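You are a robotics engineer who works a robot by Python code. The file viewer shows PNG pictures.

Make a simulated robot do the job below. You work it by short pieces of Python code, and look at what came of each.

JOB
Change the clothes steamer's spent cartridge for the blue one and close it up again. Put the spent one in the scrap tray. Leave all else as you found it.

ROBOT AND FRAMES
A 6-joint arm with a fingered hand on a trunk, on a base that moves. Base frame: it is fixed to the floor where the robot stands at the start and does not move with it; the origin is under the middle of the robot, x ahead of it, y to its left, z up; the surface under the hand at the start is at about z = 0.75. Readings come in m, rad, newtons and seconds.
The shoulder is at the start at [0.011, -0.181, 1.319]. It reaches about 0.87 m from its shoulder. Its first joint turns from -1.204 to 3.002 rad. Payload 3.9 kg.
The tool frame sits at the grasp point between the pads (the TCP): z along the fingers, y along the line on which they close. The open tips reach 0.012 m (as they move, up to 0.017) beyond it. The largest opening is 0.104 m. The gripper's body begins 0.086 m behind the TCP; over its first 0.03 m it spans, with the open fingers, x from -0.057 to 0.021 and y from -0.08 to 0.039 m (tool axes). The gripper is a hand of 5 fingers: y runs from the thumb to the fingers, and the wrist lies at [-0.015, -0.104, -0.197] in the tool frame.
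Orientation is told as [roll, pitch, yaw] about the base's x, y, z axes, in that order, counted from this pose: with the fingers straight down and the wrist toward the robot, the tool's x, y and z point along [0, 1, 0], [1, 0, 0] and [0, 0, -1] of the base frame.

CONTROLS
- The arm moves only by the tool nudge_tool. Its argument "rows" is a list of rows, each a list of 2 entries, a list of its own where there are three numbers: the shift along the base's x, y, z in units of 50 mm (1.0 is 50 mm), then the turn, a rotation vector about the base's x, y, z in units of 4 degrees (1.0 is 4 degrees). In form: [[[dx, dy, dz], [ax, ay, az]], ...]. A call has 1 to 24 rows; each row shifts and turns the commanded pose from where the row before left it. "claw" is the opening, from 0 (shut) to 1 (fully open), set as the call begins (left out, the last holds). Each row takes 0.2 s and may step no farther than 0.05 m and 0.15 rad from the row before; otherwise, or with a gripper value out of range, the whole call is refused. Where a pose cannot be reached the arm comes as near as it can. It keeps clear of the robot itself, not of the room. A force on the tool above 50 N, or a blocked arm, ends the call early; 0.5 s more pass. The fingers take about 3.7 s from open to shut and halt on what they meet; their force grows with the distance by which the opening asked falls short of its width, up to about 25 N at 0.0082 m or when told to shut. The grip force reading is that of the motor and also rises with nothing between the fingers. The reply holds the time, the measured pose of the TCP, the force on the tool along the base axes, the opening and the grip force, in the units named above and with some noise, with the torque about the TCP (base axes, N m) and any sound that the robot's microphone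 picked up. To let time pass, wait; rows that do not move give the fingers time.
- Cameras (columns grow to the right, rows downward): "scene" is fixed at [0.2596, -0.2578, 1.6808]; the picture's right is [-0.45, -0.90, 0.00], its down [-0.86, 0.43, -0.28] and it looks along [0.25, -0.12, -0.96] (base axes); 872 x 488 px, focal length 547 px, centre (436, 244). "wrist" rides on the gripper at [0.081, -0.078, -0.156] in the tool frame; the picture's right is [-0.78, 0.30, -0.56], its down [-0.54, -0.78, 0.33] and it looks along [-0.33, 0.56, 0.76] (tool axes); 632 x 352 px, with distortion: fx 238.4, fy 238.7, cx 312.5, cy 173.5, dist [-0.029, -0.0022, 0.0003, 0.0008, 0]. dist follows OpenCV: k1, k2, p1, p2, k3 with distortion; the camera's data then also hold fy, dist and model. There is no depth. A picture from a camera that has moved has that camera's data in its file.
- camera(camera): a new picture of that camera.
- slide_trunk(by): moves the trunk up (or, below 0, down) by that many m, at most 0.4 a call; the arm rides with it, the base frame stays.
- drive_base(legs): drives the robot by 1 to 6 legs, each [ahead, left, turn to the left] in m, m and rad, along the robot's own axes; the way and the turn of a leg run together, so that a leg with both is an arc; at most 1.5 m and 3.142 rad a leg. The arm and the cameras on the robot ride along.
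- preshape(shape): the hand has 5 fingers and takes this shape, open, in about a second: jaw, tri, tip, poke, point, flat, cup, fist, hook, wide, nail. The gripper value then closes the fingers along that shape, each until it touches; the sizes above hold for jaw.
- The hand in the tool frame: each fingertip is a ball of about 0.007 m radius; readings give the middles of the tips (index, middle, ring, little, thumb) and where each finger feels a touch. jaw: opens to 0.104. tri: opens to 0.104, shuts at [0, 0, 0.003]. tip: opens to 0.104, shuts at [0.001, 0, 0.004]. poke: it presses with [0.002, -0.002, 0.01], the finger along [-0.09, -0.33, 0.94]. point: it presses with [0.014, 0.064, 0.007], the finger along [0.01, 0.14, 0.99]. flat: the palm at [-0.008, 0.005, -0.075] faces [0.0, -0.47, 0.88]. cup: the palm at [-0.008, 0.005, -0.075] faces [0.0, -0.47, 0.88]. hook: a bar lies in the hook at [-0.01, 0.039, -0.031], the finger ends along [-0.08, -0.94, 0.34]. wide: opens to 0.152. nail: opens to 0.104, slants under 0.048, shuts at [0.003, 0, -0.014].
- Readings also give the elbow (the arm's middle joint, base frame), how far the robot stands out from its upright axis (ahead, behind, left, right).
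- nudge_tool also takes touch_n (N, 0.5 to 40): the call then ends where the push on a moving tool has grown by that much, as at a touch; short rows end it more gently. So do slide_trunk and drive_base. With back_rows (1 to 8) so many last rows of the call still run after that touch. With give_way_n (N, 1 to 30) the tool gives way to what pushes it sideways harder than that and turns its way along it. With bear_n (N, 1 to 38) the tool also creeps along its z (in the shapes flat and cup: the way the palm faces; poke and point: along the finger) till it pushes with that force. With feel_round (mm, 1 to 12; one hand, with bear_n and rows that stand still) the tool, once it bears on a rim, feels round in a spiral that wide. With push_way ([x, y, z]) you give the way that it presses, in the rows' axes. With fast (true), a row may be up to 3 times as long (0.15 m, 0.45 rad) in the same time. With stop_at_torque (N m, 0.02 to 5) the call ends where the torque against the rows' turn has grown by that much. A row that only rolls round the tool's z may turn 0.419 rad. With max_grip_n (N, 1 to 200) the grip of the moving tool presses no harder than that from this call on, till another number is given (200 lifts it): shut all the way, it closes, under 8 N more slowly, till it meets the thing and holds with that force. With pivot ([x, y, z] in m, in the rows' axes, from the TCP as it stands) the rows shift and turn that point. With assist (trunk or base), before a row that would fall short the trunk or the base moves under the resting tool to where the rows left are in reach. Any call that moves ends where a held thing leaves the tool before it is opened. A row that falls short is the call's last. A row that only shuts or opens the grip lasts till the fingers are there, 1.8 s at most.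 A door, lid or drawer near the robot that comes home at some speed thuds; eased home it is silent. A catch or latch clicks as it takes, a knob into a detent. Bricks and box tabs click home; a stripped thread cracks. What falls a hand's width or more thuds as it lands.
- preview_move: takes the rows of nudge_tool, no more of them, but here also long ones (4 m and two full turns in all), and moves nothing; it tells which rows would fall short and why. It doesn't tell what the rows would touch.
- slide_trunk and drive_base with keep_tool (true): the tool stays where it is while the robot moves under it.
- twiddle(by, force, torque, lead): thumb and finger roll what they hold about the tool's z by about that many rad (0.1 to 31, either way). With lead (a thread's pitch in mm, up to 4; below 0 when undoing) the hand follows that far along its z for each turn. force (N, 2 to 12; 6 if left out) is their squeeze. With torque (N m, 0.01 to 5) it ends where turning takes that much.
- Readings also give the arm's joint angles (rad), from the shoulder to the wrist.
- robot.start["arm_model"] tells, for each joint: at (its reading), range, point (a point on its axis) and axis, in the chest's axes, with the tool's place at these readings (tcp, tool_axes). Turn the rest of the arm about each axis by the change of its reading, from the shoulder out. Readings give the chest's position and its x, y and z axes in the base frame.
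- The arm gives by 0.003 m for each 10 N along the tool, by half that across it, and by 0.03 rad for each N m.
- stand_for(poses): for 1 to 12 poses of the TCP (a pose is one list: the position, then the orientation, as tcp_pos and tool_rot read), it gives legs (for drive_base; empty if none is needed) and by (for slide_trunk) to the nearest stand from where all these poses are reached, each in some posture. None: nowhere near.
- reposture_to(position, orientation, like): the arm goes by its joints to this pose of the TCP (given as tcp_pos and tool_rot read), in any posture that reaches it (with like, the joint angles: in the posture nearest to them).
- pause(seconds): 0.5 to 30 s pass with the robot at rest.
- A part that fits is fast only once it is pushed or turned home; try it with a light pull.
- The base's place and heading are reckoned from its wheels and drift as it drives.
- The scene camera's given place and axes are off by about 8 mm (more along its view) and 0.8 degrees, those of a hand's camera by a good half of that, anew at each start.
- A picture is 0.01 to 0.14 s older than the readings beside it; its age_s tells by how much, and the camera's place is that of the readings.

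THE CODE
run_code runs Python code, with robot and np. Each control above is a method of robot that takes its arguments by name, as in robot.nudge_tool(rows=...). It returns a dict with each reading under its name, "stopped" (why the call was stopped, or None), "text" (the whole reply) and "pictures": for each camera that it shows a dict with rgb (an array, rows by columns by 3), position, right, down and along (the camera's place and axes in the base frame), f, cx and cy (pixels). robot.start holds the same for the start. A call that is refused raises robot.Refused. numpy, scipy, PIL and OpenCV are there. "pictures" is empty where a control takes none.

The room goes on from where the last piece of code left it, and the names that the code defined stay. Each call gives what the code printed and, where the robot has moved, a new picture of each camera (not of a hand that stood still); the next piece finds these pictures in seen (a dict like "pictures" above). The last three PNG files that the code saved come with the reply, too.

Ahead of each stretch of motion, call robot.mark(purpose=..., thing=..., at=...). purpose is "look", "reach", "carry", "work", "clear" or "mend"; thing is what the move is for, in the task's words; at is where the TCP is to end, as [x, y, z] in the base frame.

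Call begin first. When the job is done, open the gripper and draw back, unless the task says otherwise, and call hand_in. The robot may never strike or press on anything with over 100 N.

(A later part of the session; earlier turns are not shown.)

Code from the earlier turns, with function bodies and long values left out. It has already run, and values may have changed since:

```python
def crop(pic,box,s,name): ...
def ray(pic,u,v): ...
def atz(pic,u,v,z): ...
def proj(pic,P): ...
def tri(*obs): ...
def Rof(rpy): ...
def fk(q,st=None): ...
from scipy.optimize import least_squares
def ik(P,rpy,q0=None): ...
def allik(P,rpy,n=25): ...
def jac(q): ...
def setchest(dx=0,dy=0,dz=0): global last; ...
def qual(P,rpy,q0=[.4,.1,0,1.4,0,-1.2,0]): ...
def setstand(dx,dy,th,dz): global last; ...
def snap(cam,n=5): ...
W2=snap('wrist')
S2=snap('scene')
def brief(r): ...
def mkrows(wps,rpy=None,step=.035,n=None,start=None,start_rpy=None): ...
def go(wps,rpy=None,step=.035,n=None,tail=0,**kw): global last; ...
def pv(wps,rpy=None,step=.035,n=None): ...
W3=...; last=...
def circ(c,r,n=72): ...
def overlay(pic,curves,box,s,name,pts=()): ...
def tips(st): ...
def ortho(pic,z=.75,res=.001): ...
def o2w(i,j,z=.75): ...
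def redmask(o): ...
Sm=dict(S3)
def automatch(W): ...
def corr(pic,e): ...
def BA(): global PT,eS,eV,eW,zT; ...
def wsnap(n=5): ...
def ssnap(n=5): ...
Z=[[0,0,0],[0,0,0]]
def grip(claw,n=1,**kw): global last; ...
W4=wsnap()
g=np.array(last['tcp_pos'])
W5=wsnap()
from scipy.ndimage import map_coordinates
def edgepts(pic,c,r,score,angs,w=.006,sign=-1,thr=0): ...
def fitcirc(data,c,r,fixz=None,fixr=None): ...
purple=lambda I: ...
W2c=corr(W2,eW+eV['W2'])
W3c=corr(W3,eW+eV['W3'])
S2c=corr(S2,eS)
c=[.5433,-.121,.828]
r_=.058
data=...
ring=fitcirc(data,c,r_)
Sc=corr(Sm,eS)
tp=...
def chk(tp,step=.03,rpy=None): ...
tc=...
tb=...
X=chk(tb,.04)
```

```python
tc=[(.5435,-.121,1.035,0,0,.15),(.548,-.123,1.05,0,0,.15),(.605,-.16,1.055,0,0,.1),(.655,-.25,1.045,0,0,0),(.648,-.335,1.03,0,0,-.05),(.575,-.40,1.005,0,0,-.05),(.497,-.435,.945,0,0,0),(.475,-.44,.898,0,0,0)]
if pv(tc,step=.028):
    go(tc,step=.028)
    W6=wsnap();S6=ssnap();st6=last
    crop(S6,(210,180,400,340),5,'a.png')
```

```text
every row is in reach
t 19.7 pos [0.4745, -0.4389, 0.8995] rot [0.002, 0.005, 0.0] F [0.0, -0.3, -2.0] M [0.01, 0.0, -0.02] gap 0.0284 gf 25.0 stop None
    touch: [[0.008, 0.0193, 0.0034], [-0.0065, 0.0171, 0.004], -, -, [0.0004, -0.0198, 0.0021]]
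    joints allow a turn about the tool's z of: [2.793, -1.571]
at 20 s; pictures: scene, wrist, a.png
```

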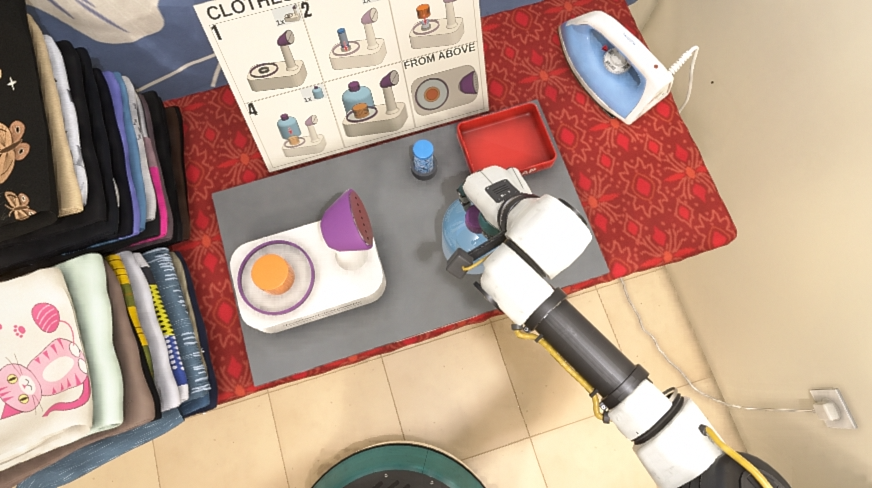

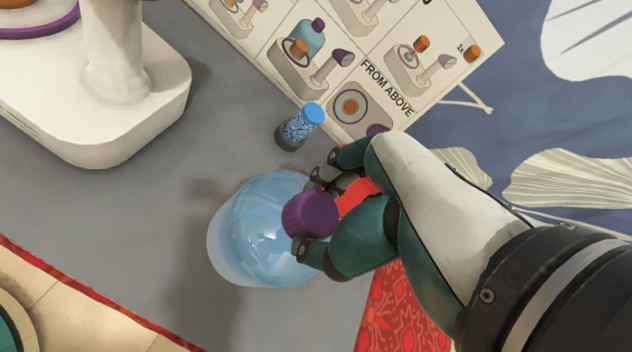

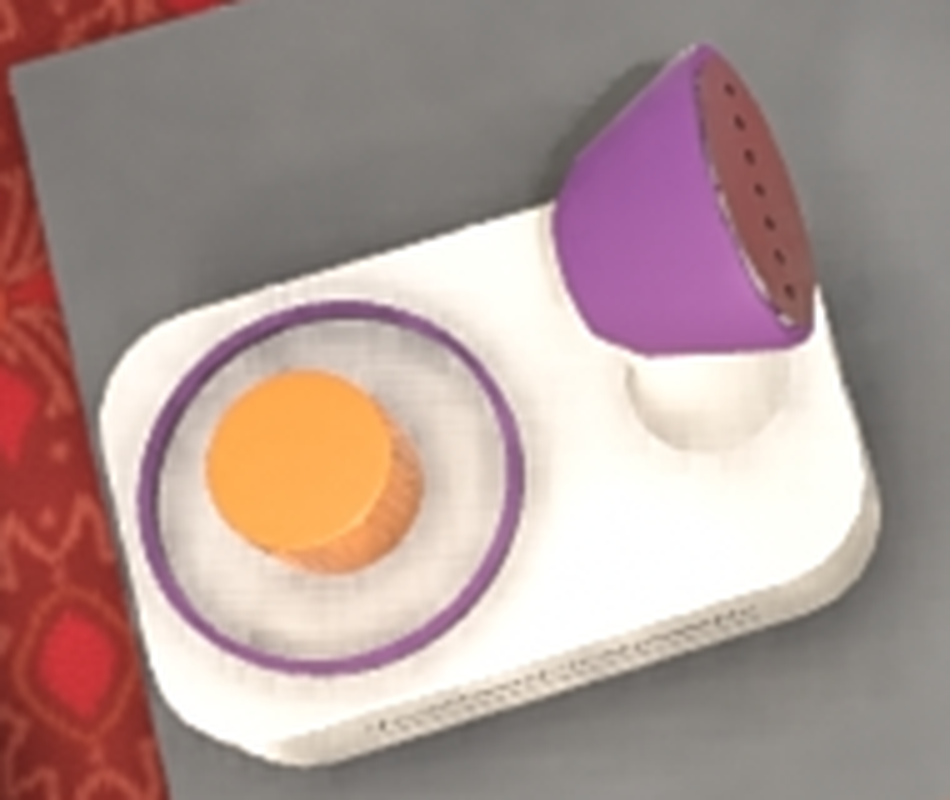

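```python
go([(.475,-.44,.875)],[0,0,0],n=10,touch_n=2.5);tankdown=last
W7=wsnap();st7=last
orange=lambda I:I[...,0]-I[...,2]
rg=fitcirc([(S6,edgepts(S6,ring[:3],ring[3],purple,np.radians(np.arange(0,360,5)),thr=6))],ring[:3],ring[3],fixz=.827)
for z in (.86,.87,.88): print(atz(S6,269.5,271.8,z))
cs=[circ([.5443,-.1211,.872],.028),circ([.5443,-.1211,.824],.028),circ(ring[:3],ring[3])]
overlay(S6,cs,(225,225,330,330),8,'a.png')
B=PT['blue'];overlay(W7,[circ(B,.016),circ([B[0],B[1],.75],.021)],(250,80,350,170),9,'b.png')
```

```text
t 21.1 pos [0.472, -0.4387, 0.8917] rot [0.003, -0.002, -0.004] F [-0.4, 0.4, -0.2] M [-0.02, -0.06, 0.0] gap 0.0283 gf 24.6 stop stopped in row 5: the force on the tool changed by as much as was asked; the commanded pose now lies on the row's line, as far along as the tool got
    touch: [[0.0074, 0.0192, 0.004], [-0.0052, 0.0166, 0.0037], -, -, [0.0013, -0.019, 0.0041]]
    joints allow a turn about the tool's z of: [2.793, -1.571]
    stopped in row 5: the force on the tool changed by as much as was asked; the commanded pose now lies on the row's line, as far along as the tool got
circle [ 0.5449 -0.1208  0.8271  0.0602] n 72 med 0.00018042168636325795
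[ 0.5444 -0.1208  0.86  ]
[ 0.5409 -0.1226  0.87  ]
[ 0.5375 -0.1244  0.88  ]
at 21 s; pictures: scene, wrist, a.png, b.png
```

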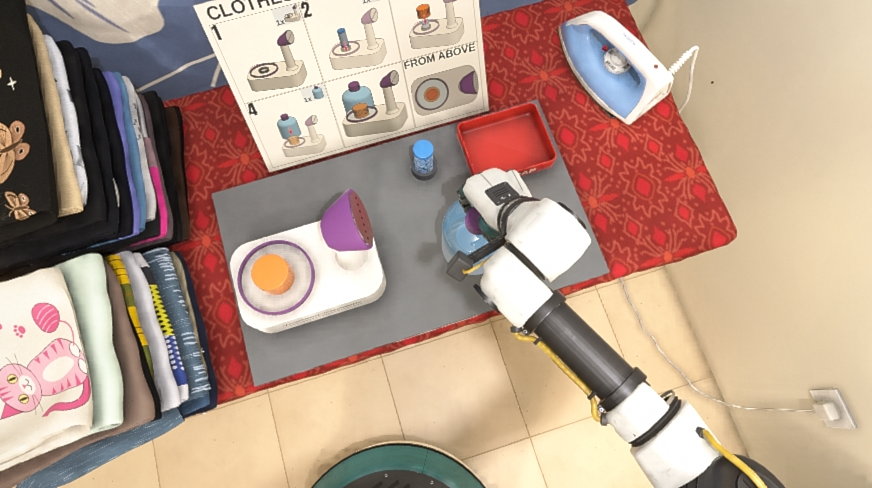

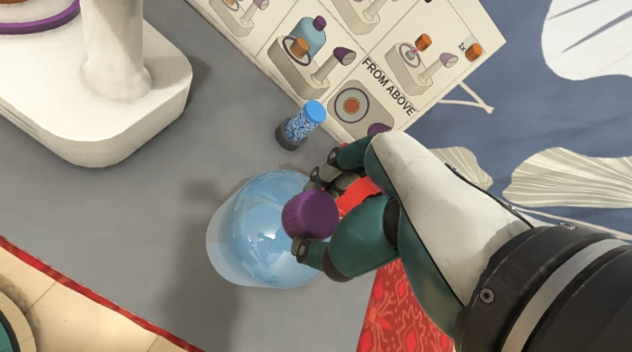

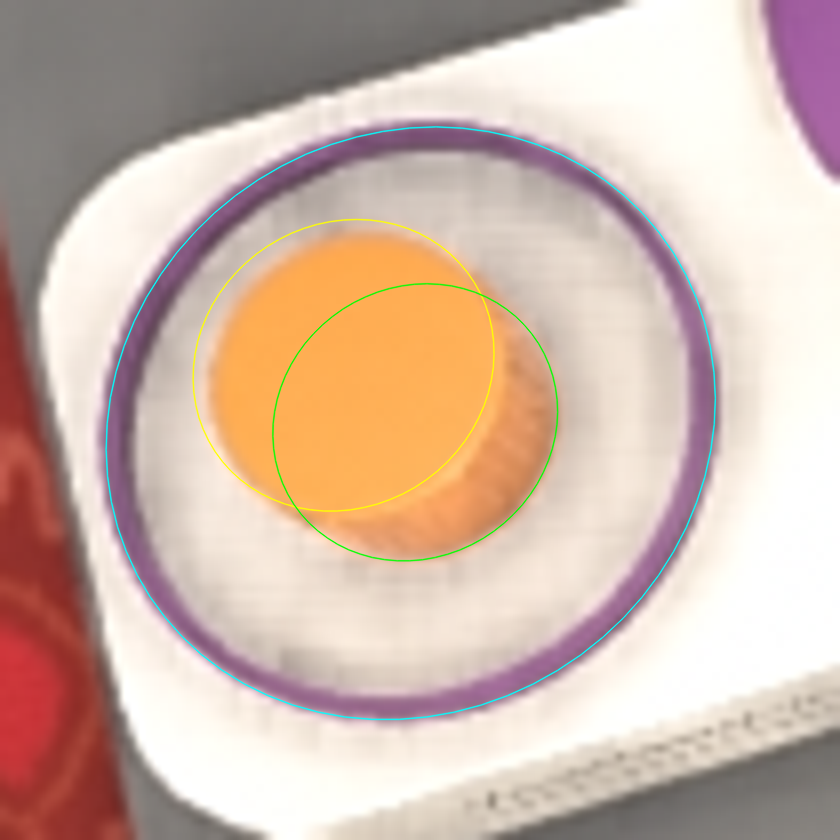

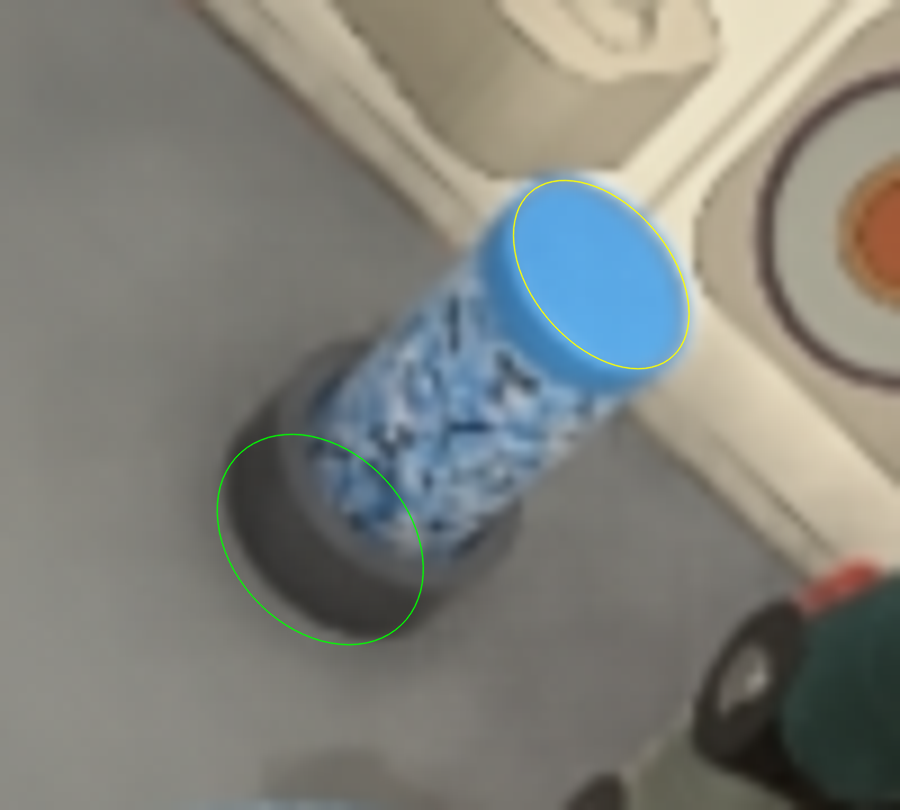

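```python
def meas(n=6):
    rs=[robot.camera(camera='wrist') for i in range(n)]
    P=np.array([r['tcp_pos'] for r in rs]);R=np.array([r['tool_rot'] for r in rs]);F=np.array([r['force'] for r in rs])
    return P.mean(0),R.mean(0),F.mean(0),P.std(0),R.std(0)
print(meas())
C=np.array([.5443,-.1211])
tp=[(.473,-.439,.935,0,0,0),(.50,-.39,1.02,0,0,0),(.535,-.28,1.05,0,0,.05),(.544,-.16,1.02,0,0,.1),(.5443,-.123,.95,0,0,.1),(.5443,-.1211,.895,0,0,.1)]
X=chk(tp+[(.5443,-.1211,.84,0,0,.1)],.04)
X=chk(tp+[(.62,-.11,.89,0,0,.1),(.675,-.11,.83,0,0,.1),(.675,-.11,.78,0,0,.1)],.04)
```

```text
Traceback (most recent call last):
  File "code25", line 5, in <module>
    print(meas())
          ~~~~^^
  File "code25", line 3, in meas
    P=np.array([r['tcp_pos'] for r in rs]);R=np.array([r['tool_rot'] for r in rs]);F=np.array([r['force'] for r in rs])
                ~^^^^^^^^^^^
KeyError: 'tcp_pos'
at 21 s; pictures: none, as the robot has not moved
```

```python
ps=np.array([robot.camera(camera='wrist')['pictures']['wrist']['position'] for i in range(6)]);print(ps.std(0))
C=np.array([.5443,-.1211])
tp=[(.473,-.439,.935,0,0,0),(.50,-.39,1.02,0,0,0),(.535,-.28,1.05,0,0,.05),(.544,-.16,1.02,0,0,.1),(.5443,-.123,.95,0,0,.1),(.5443,-.1211,.895,0,0,.1)]
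X=chk(tp+[(.5443,-.1211,.84,0,0,.1)],.04)
X=chk(tp+[(.62,-.11,.89,0,0,.1),(.675,-.11,.83,0,0,.1),(.675,-.11,.78,0,0,.1)],.04)
```

```text
[0. 0. 0.]
every row is in reach
n 17 max step 0.038 smin [73, 65, 45, 27, 32, 50, 67, 81, 93, 103, 113, 122, 130, 136, 140, 139, 135, 132] marg 0.34
would fall short: row 19, 20, 21 (row 19: the arm is stretched; short by 0.007 m and 0.0 rad; the last pose is in reach with the trunk moved by -0.15 m; with assist the robot looks for a place from which the rows are in reach)
n 21 max step 0.038 smin [73, 65, 45, 27, 33, 51, 68, 82, 93, 103, 113, 123, 131, 137, 140, 139, 128, 103, 65, None, None, None] marg 0.33
at 21 s; pictures: scene, wrist
```

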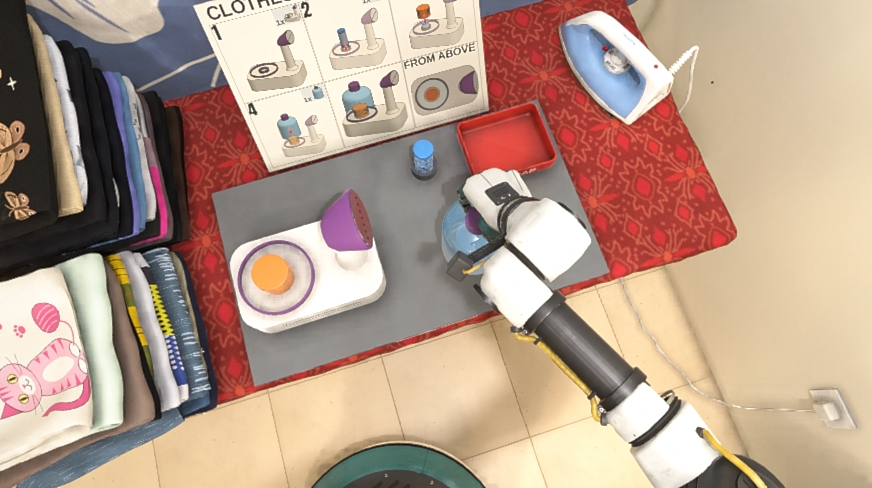

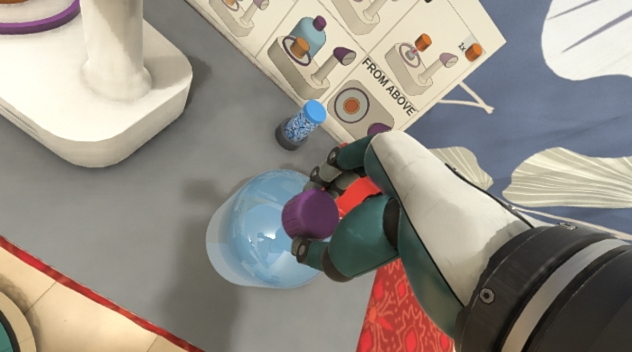

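```python
robot.mark(purpose='clear',thing="clothes steamer's tank",at=[0.475,-0.439,0.93])
grip(.55,n=1)
W8=wsnap();st8=last
robot.mark(purpose='reach',thing="cartridge cap",at=[0.5443,-0.1211,0.846])
tp=[(.476,-.439,.93,0,0,0),(.53,-.40,1.005,0,0,0),(.553,-.30,1.048,0,0,.05),(.548,-.19,1.045,0,0,.1),(.5443,-.1211,1.03,0,0,.1)]
if pv(tp):
    go(tp,claw=.8)
    W9=wsnap();st9=last
    last=robot.slide_trunk(by=-.13);print(last['text'])
    W10=wsnap();S10=ssnap();st10=last
    cs=[circ([.5443,-.1211,.860],.028),circ([.5443,-.1211,.82],.028),circ(ring[:3],ring[3])]
    overlay(W10,cs,(190,150,400,340),5,'a.png');overlay(W9,cs,(190,180,350,340),6,'b.png')
```

```text
t 22.6 pos [0.4722, -0.4386, 0.8919] rot [0.001, -0.002, -0.004] F [0.0, -1.0, 0.6] M [-0.01, 0.02, -0.02] gap 0.0586 gf 0.0 stop None
    mean force: [0.15, -0.12, 0.03]
    joints allow a turn about the tool's z of: [2.793, -1.571]
[[0.0091, 0.0359, 0.0047], [-0.0083, 0.0357, 0.0042], [-0.0246, -0.0061, -0.0558], [-0.0369, -0.0086, -0.0627], [-0.0009, -0.0368, 0.003]]
every row is in reach
t 25.9 pos [0.5459, -0.122, 1.0308] rot [0.001, 0.004, 0.095] F [-0.1, -0.1, -0.3] M [-0.02, -0.02, 0.0] gap 0.086 gf 0.1 stop None
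    joints allow a turn about the tool's z of: [1.571, -1.571]
time_s: 28.1
tcp_pos: [0.5458, -0.122, 0.9022]
tool_rot: [0.003, 0.003, 0.095]
force: [-0.2, -0.7, 0.2]
moment: [0.0, -0.02, -0.04]
finger_gap: 0.086
finger_force: 0.0
shape: tri
fingertips: [[0.0089, 0.0495, 0.0041], [-0.0082, 0.0489, 0.0047], [-0.0246, -0.0071, -0.0564], [-0.0355, -0.0093, -0.0622], [0.0002, -0.0504, 0.003]]
joint angles: [0.578, -0.065, 0.0, 1.836, -0.126, -1.695, 0.058]
elbow: [0.1935, -0.1281, 0.9083]
trunk travel left (down, up): [-0.291, 0.166]
robot x, y, heading: [-0.0388, -0.0142, 0.198]
stands out: [0.63, 0.313, 0.284, 0.286]
chest position: [-0.0519, -0.0177, 1.1869]
chest axes: [[0.9777, 0.1962, -0.0749], [-0.1966, 0.9805, 0.0019], [0.0738, 0.0129, 0.9972]]
at 28 s; pictures: scene, wrist, a.png, b.png
```

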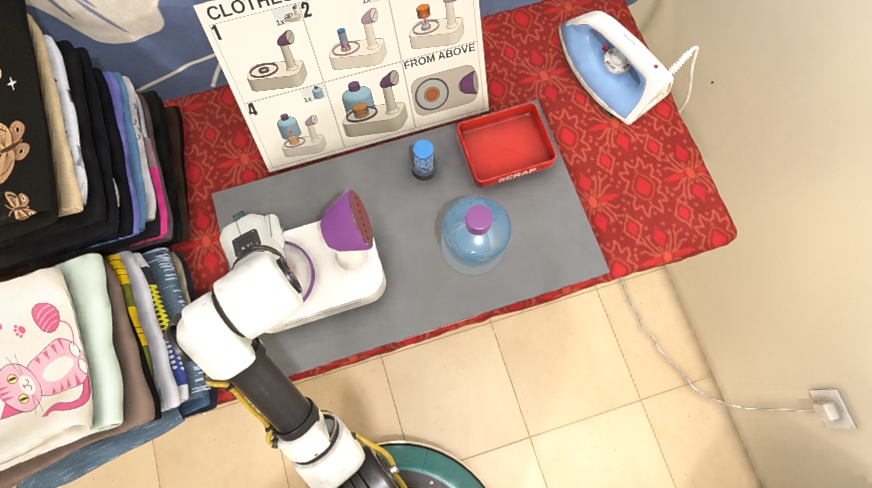

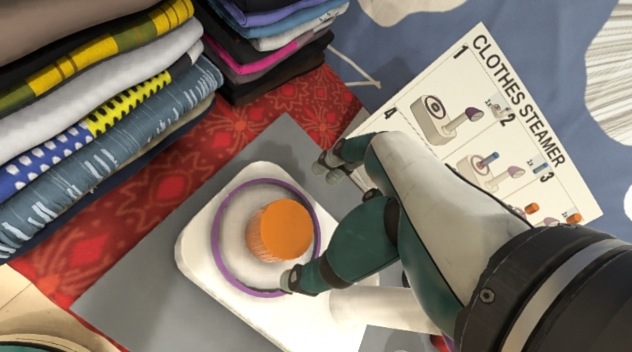

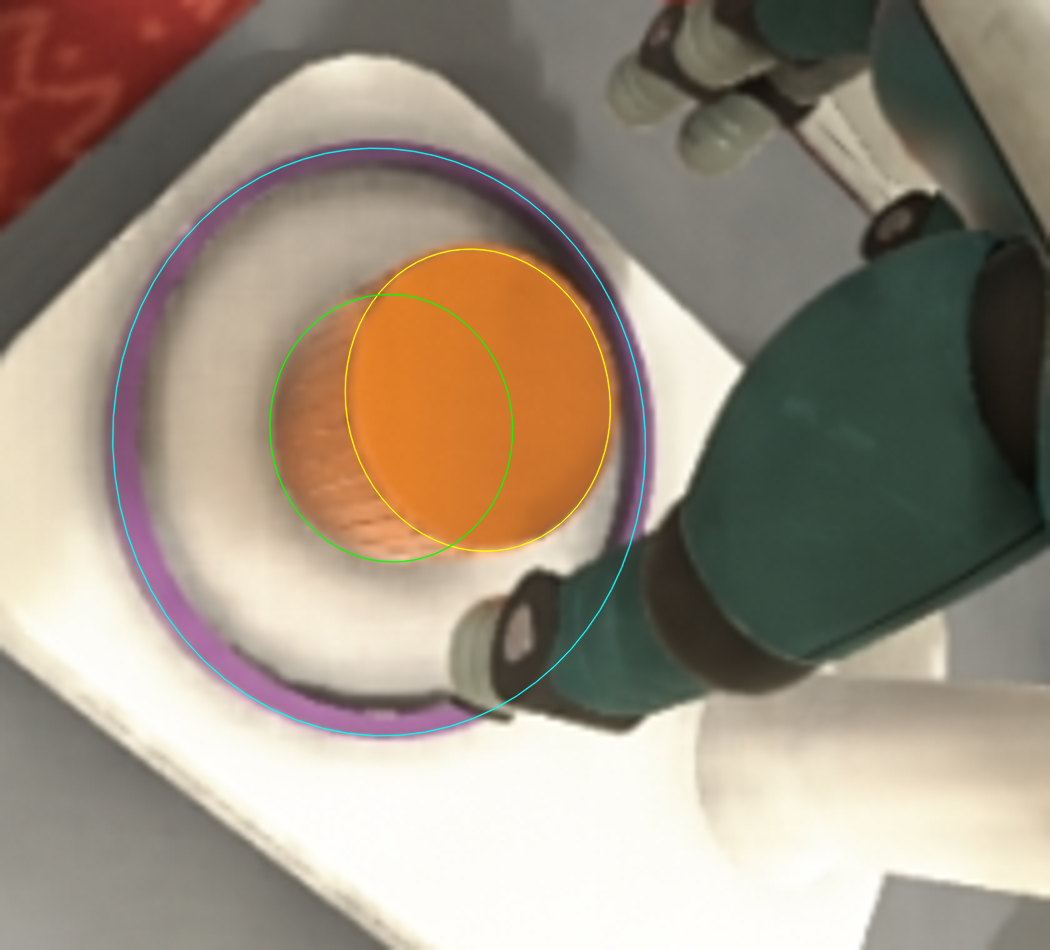

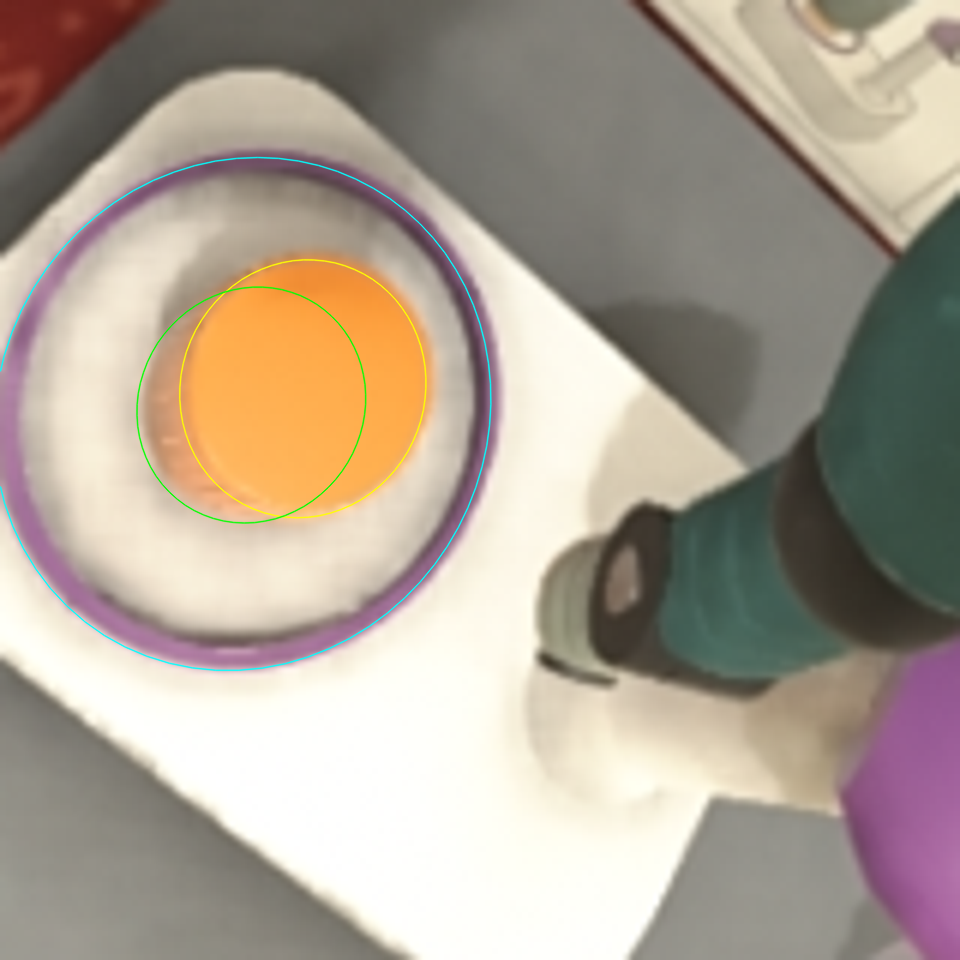

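```python
c=[.5453,-.1213,.861]
capc=fitcirc([(W10,edgepts(W10,c,.028,orange,np.radians(np.arange(-120,45,5)),w=.004,thr=10)),(W9,edgepts(W9,c,.028,orange,np.radians(np.arange(-120,45,5)),w=.004,thr=10)),(S6,edgepts(S6,c,.028,orange,np.radians(np.arange(-55,110,10)),w=.004,thr=10))],c,.028)
fitcirc([(W10,edgepts(W10,ring[:3],.060,purple,np.radians(np.arange(-85,215,5)),w=.004,thr=6))],ring[:3],.06,fixz=.827)
go([(.547,-.1213,.848)],[0,0,.1],n=5,claw=.75)
W11=wsnap(8);st11=last
cs=[circ(capc[:3],capc[3]),circ([capc[0],capc[1],.82],.028),circ(ring[:3],ring[3])]
overlay(W11,cs,(190,120,410,330),5,'a.png',tips(last));crop(W11,(400,30,600,230),5,'b.png')
```

```text
circle [ 0.5452 -0.1216  0.8611  0.0281] n 83 med 0.00011637207250761797
circle [ 0.5453 -0.122   0.8273  0.0611] n 60 med 0.00016163966506019256
t 29.5 pos [0.5463, -0.1203, 0.8478] rot [-0.001, -0.001, 0.106] F [-0.9, 0.2, 0.5] M [0.01, -0.04, 0.0] gap 0.0768 gf 0.1 stop None
    joints allow a turn about the tool's z of: [1.745, -1.745]
at 29 s; pictures: scene, wrist, a.png, b.png
```

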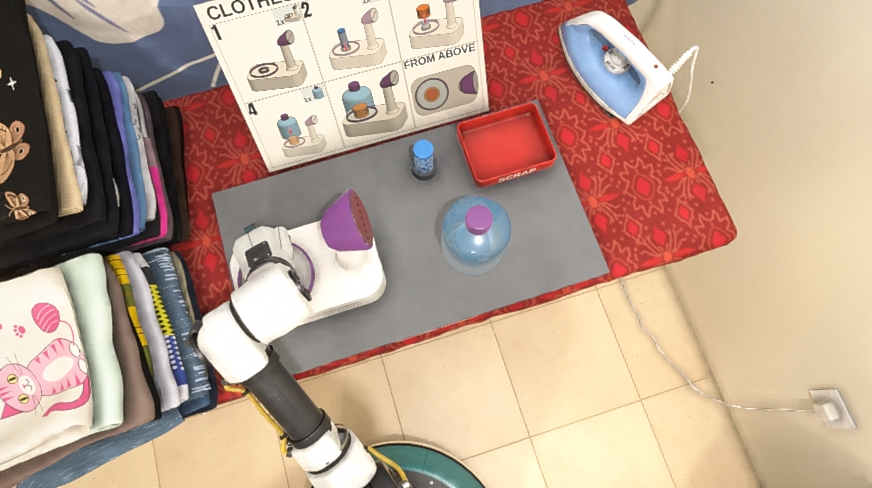

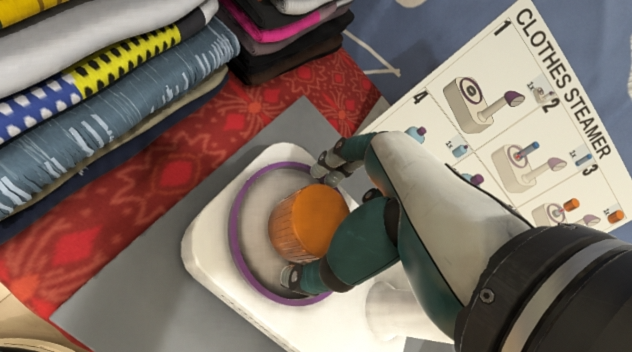

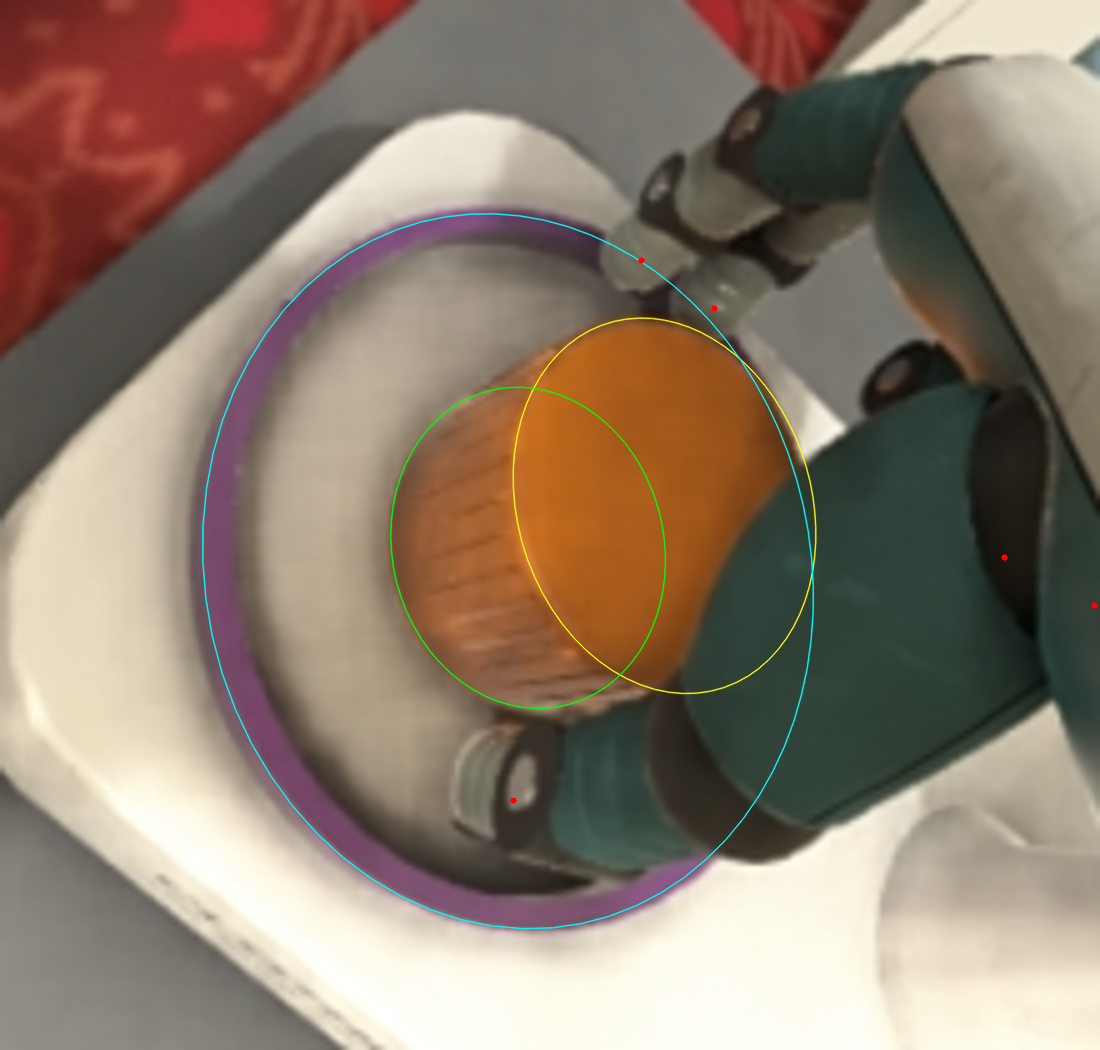

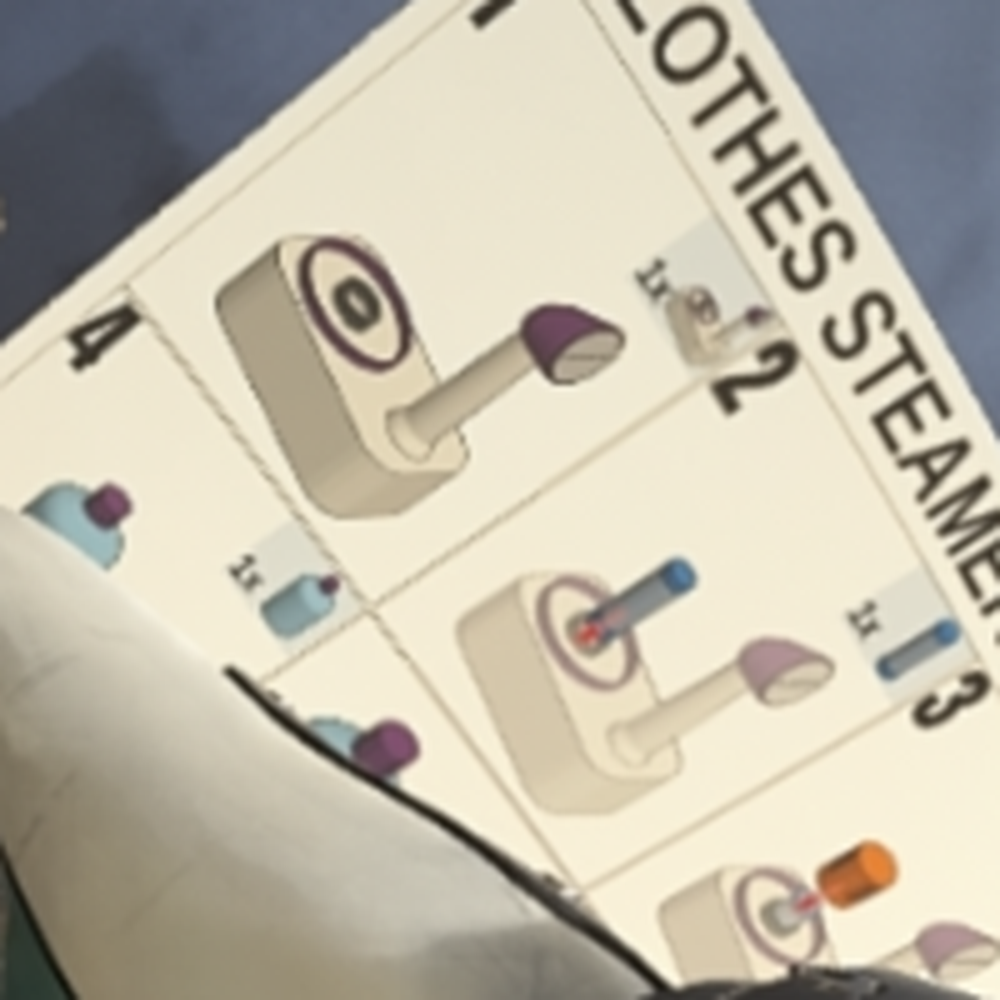

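```python
grip(0,n=3);capgrip=last
W12=wsnap()
robot.mark(purpose='carry',thing="cartridge cap",at=[0.675,-0.11,0.785])
g=np.array(last['tcp_pos'])
go([g+[-.001,0,.02]],n=6,touch_n=8,tail=2)
W13=wsnap();st13=last
crop(W13,(170,110,410,340),4,'a.png')
```

```text
t 31.9 pos [0.5463, -0.1206, 0.8481] rot [-0.001, -0.001, 0.104] F [0.2, -0.8, -0.4] M [0.01, 0.0, -0.05] gap 0.0385 gf 24.8 stop None
    mean force: [0.38, -0.29, 0.09]
    touch: [[0.0087, 0.0204, 0.0043], [-0.0068, 0.0221, 0.0037], -, -, [0.0002, -0.0316, 0.0033]]
    joints allow a turn about the tool's z of: [1.745, -1.745]
[[0.01, 0.024, 0.0043], [-0.0092, 0.0255, 0.0035], [-0.0248, -0.0078, -0.0632], [-0.0363, -0.0071, -0.069], [0.0003, -0.0359, 0.0037]]
t 33.2 pos [0.5482, -0.1196, 0.8479] rot [-0.001, -0.003, 0.106] F [-1.8, 0.5, -3.5] M [-0.01, 0.0, -0.03] gap 0.0376 gf 24.8 stop stopped in row 4: the force on the tool changed by as much as was asked; the commanded pose now lies on the row's line, as far along as the tool got
    touch: [[0.0084, 0.0195, 0.0032], [-0.0068, 0.0215, 0.0047], -, -, [0.0004, -0.031, 0.0031]]
    joints allow a turn about the tool's z of: [1.745, -1.745]
    stopped in row 4: the force on the tool changed by as much as was asked; the commanded pose now lies on the row's line, as far along as the tool got
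at 33 s; pictures: scene, wrist, a.png
```

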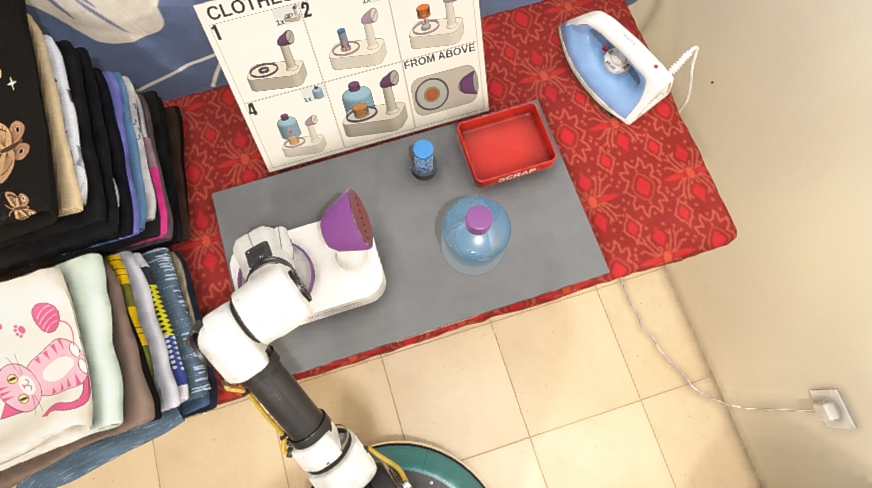

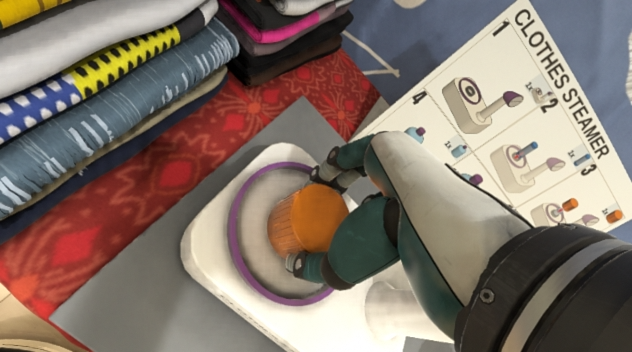

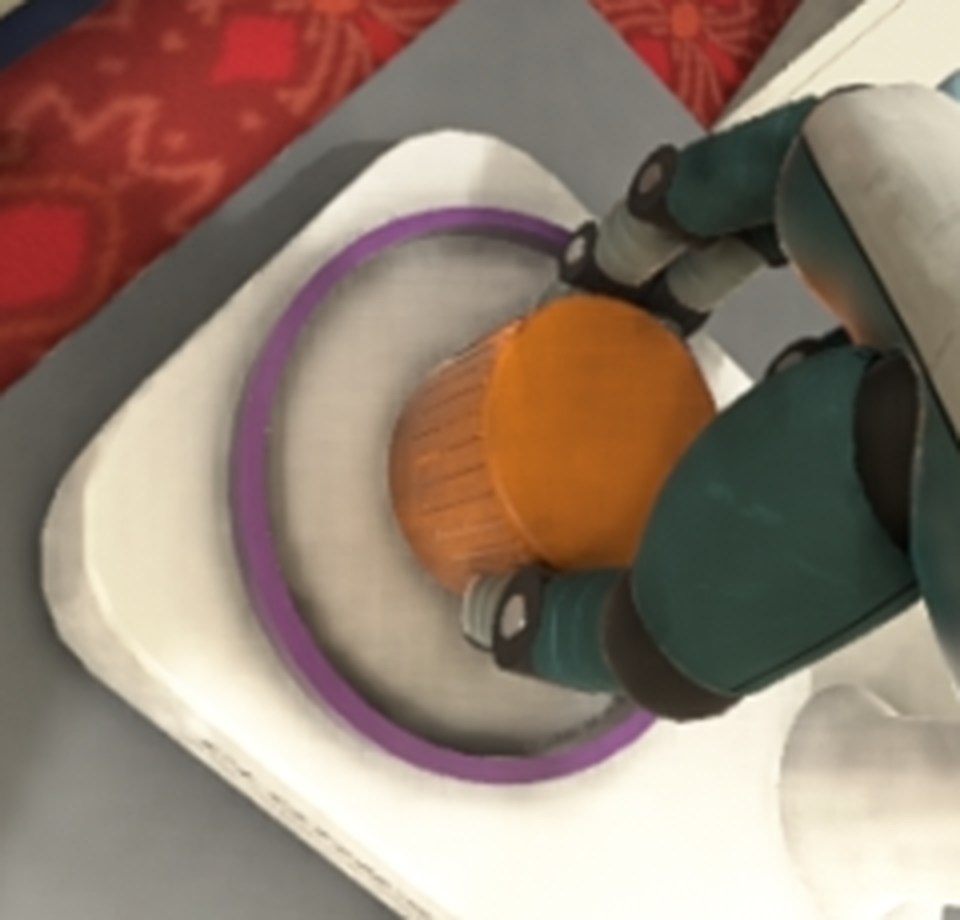

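```python
CC=np.array([.5448,-.1218])
def turn(ang,n,dz=0,tail=0,c=None,**kw):
    global last
    c=CC if c is None else c
    pvt=[float(c[0]-last['tcp_pos'][0]),float(c[1]-last['tcp_pos'][1]),0.]
    rows=[[[0,0,dz/n/.05],[0,0,float(np.degrees(ang)/4/n)]]]*n+[Z]*tail
    last=robot.nudge_tool(rows=rows,pivot=pvt,**kw);brief(last);return last
for a_ in (.4,-.6,-.9,-1.2):
    print(a_,robot.preview_move(rows=[[[0,0,0],[0,0,np.degrees(a_)/4/8]]]*8)['text'].split('\n')[0])
robot.mark(purpose='work',thing="cartridge cap",at=[0.547,-0.12,0.848])
turn(.35,7,stop_at_torque=.6)
W14=wsnap();S14=ssnap();st14=last
crop(W14,(170,110,480,352),4,'a.png')
```

```text
0.4 every row is in reach
-0.6 every row is in reach
-0.9 every row is in reach
-1.2 would fall short: row 6, 7, 8 (row 6: the arm would meet the robot's body; short by 0.0 m and 0.052 rad; another posture of the arm reaches the last pose; with assist the robot looks for a place from which the rows are in reach)
t 35.3 pos [0.5458, -0.1186, 0.8478] rot [0.002, -0.01, 0.451] F [0.8, 3.6, -1.5] M [-0.01, -0.04, -0.17] gap 0.0377 gf 25.1 stop None
    touch: [[0.0081, 0.02, 0.0033], [-0.0073, 0.0216, 0.0043], -, -, [0.0006, -0.0308, 0.0035]]
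    joints allow a turn about the tool's z of: [1.047, -1.396]
at 35 s; pictures: scene, wrist, a.png
```

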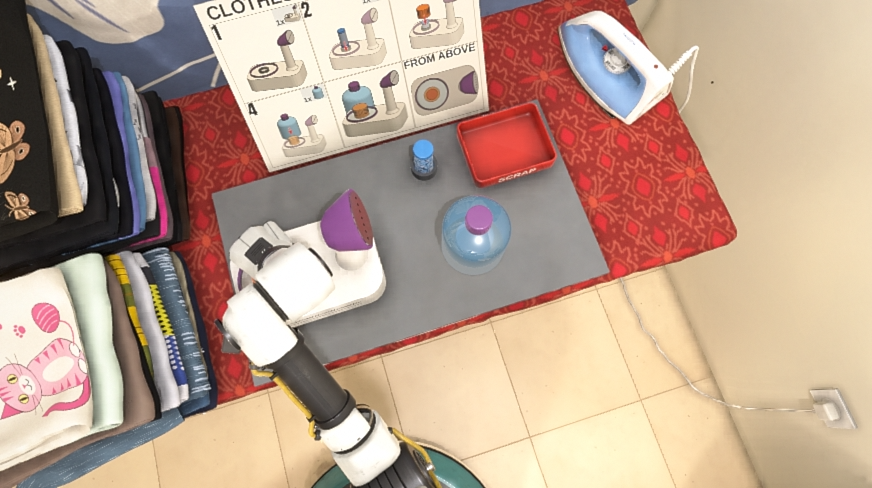

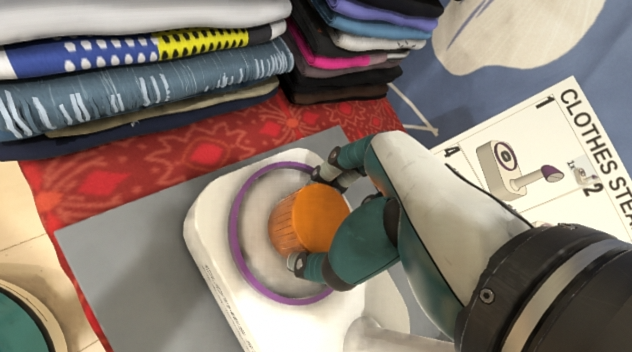

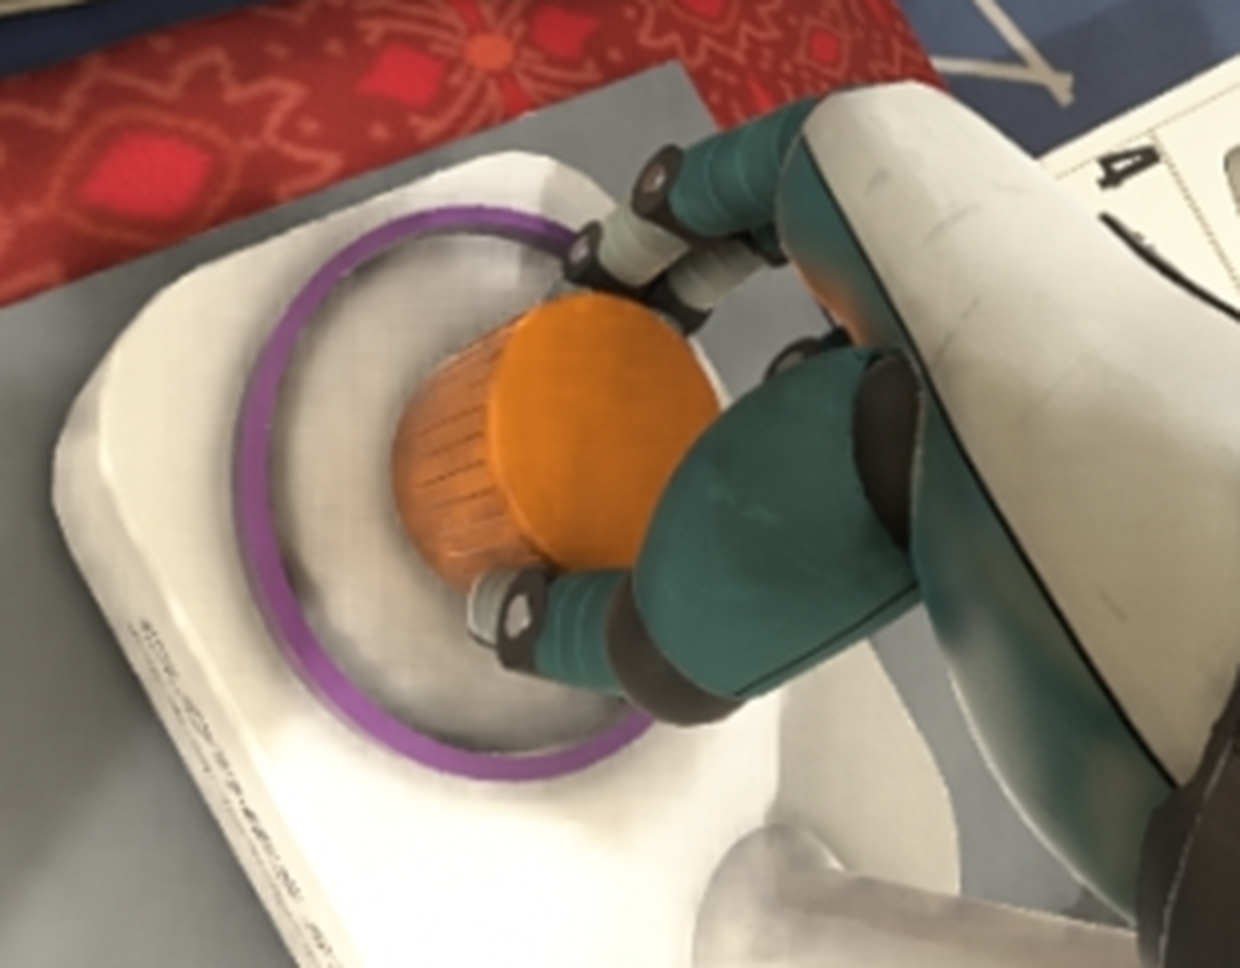

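```python
robot.mark(purpose='work',thing="cartridge cap",at=[0.546,-0.119,0.866])
def lin(d,n,tail=0,**kw):
    global last
    rows=[[[float(x)/n/.05 for x in d],[0,0,0]]]*n+[Z]*tail
    last=robot.nudge_tool(rows=rows,**kw);brief(last);return last
lin([0,0.0005,.018],18,touch_n=13)
W15=wsnap();S15=ssnap();st15=last
crop(W15,(170,110,480,352),4,'a.png')
```

```text
t 38.3 pos [0.5448, -0.1185, 0.8493] rot [0.003, -0.01, 0.452] F [-2.7, 3.5, -11.0] M [0.03, -0.05, -0.09] gap 0.0368 gf 24.6 stop stopped in row 12: the force on the tool changed by as much as was asked; the commanded pose now lies on the row's line, as far along as the tool got
    touch: [[0.0083, 0.0201, 0.0046], [-0.0073, 0.0223, 0.0041], -, -, [-0.0012, -0.0311, 0.0042]]
    joints allow a turn about the tool's z of: [1.047, -1.222]
    stopped in row 12: the force on the tool changed by as much as was asked; the commanded pose now lies on the row's line, as far along as the tool got
at 38 s; pictures: scene, wrist, a.png
```

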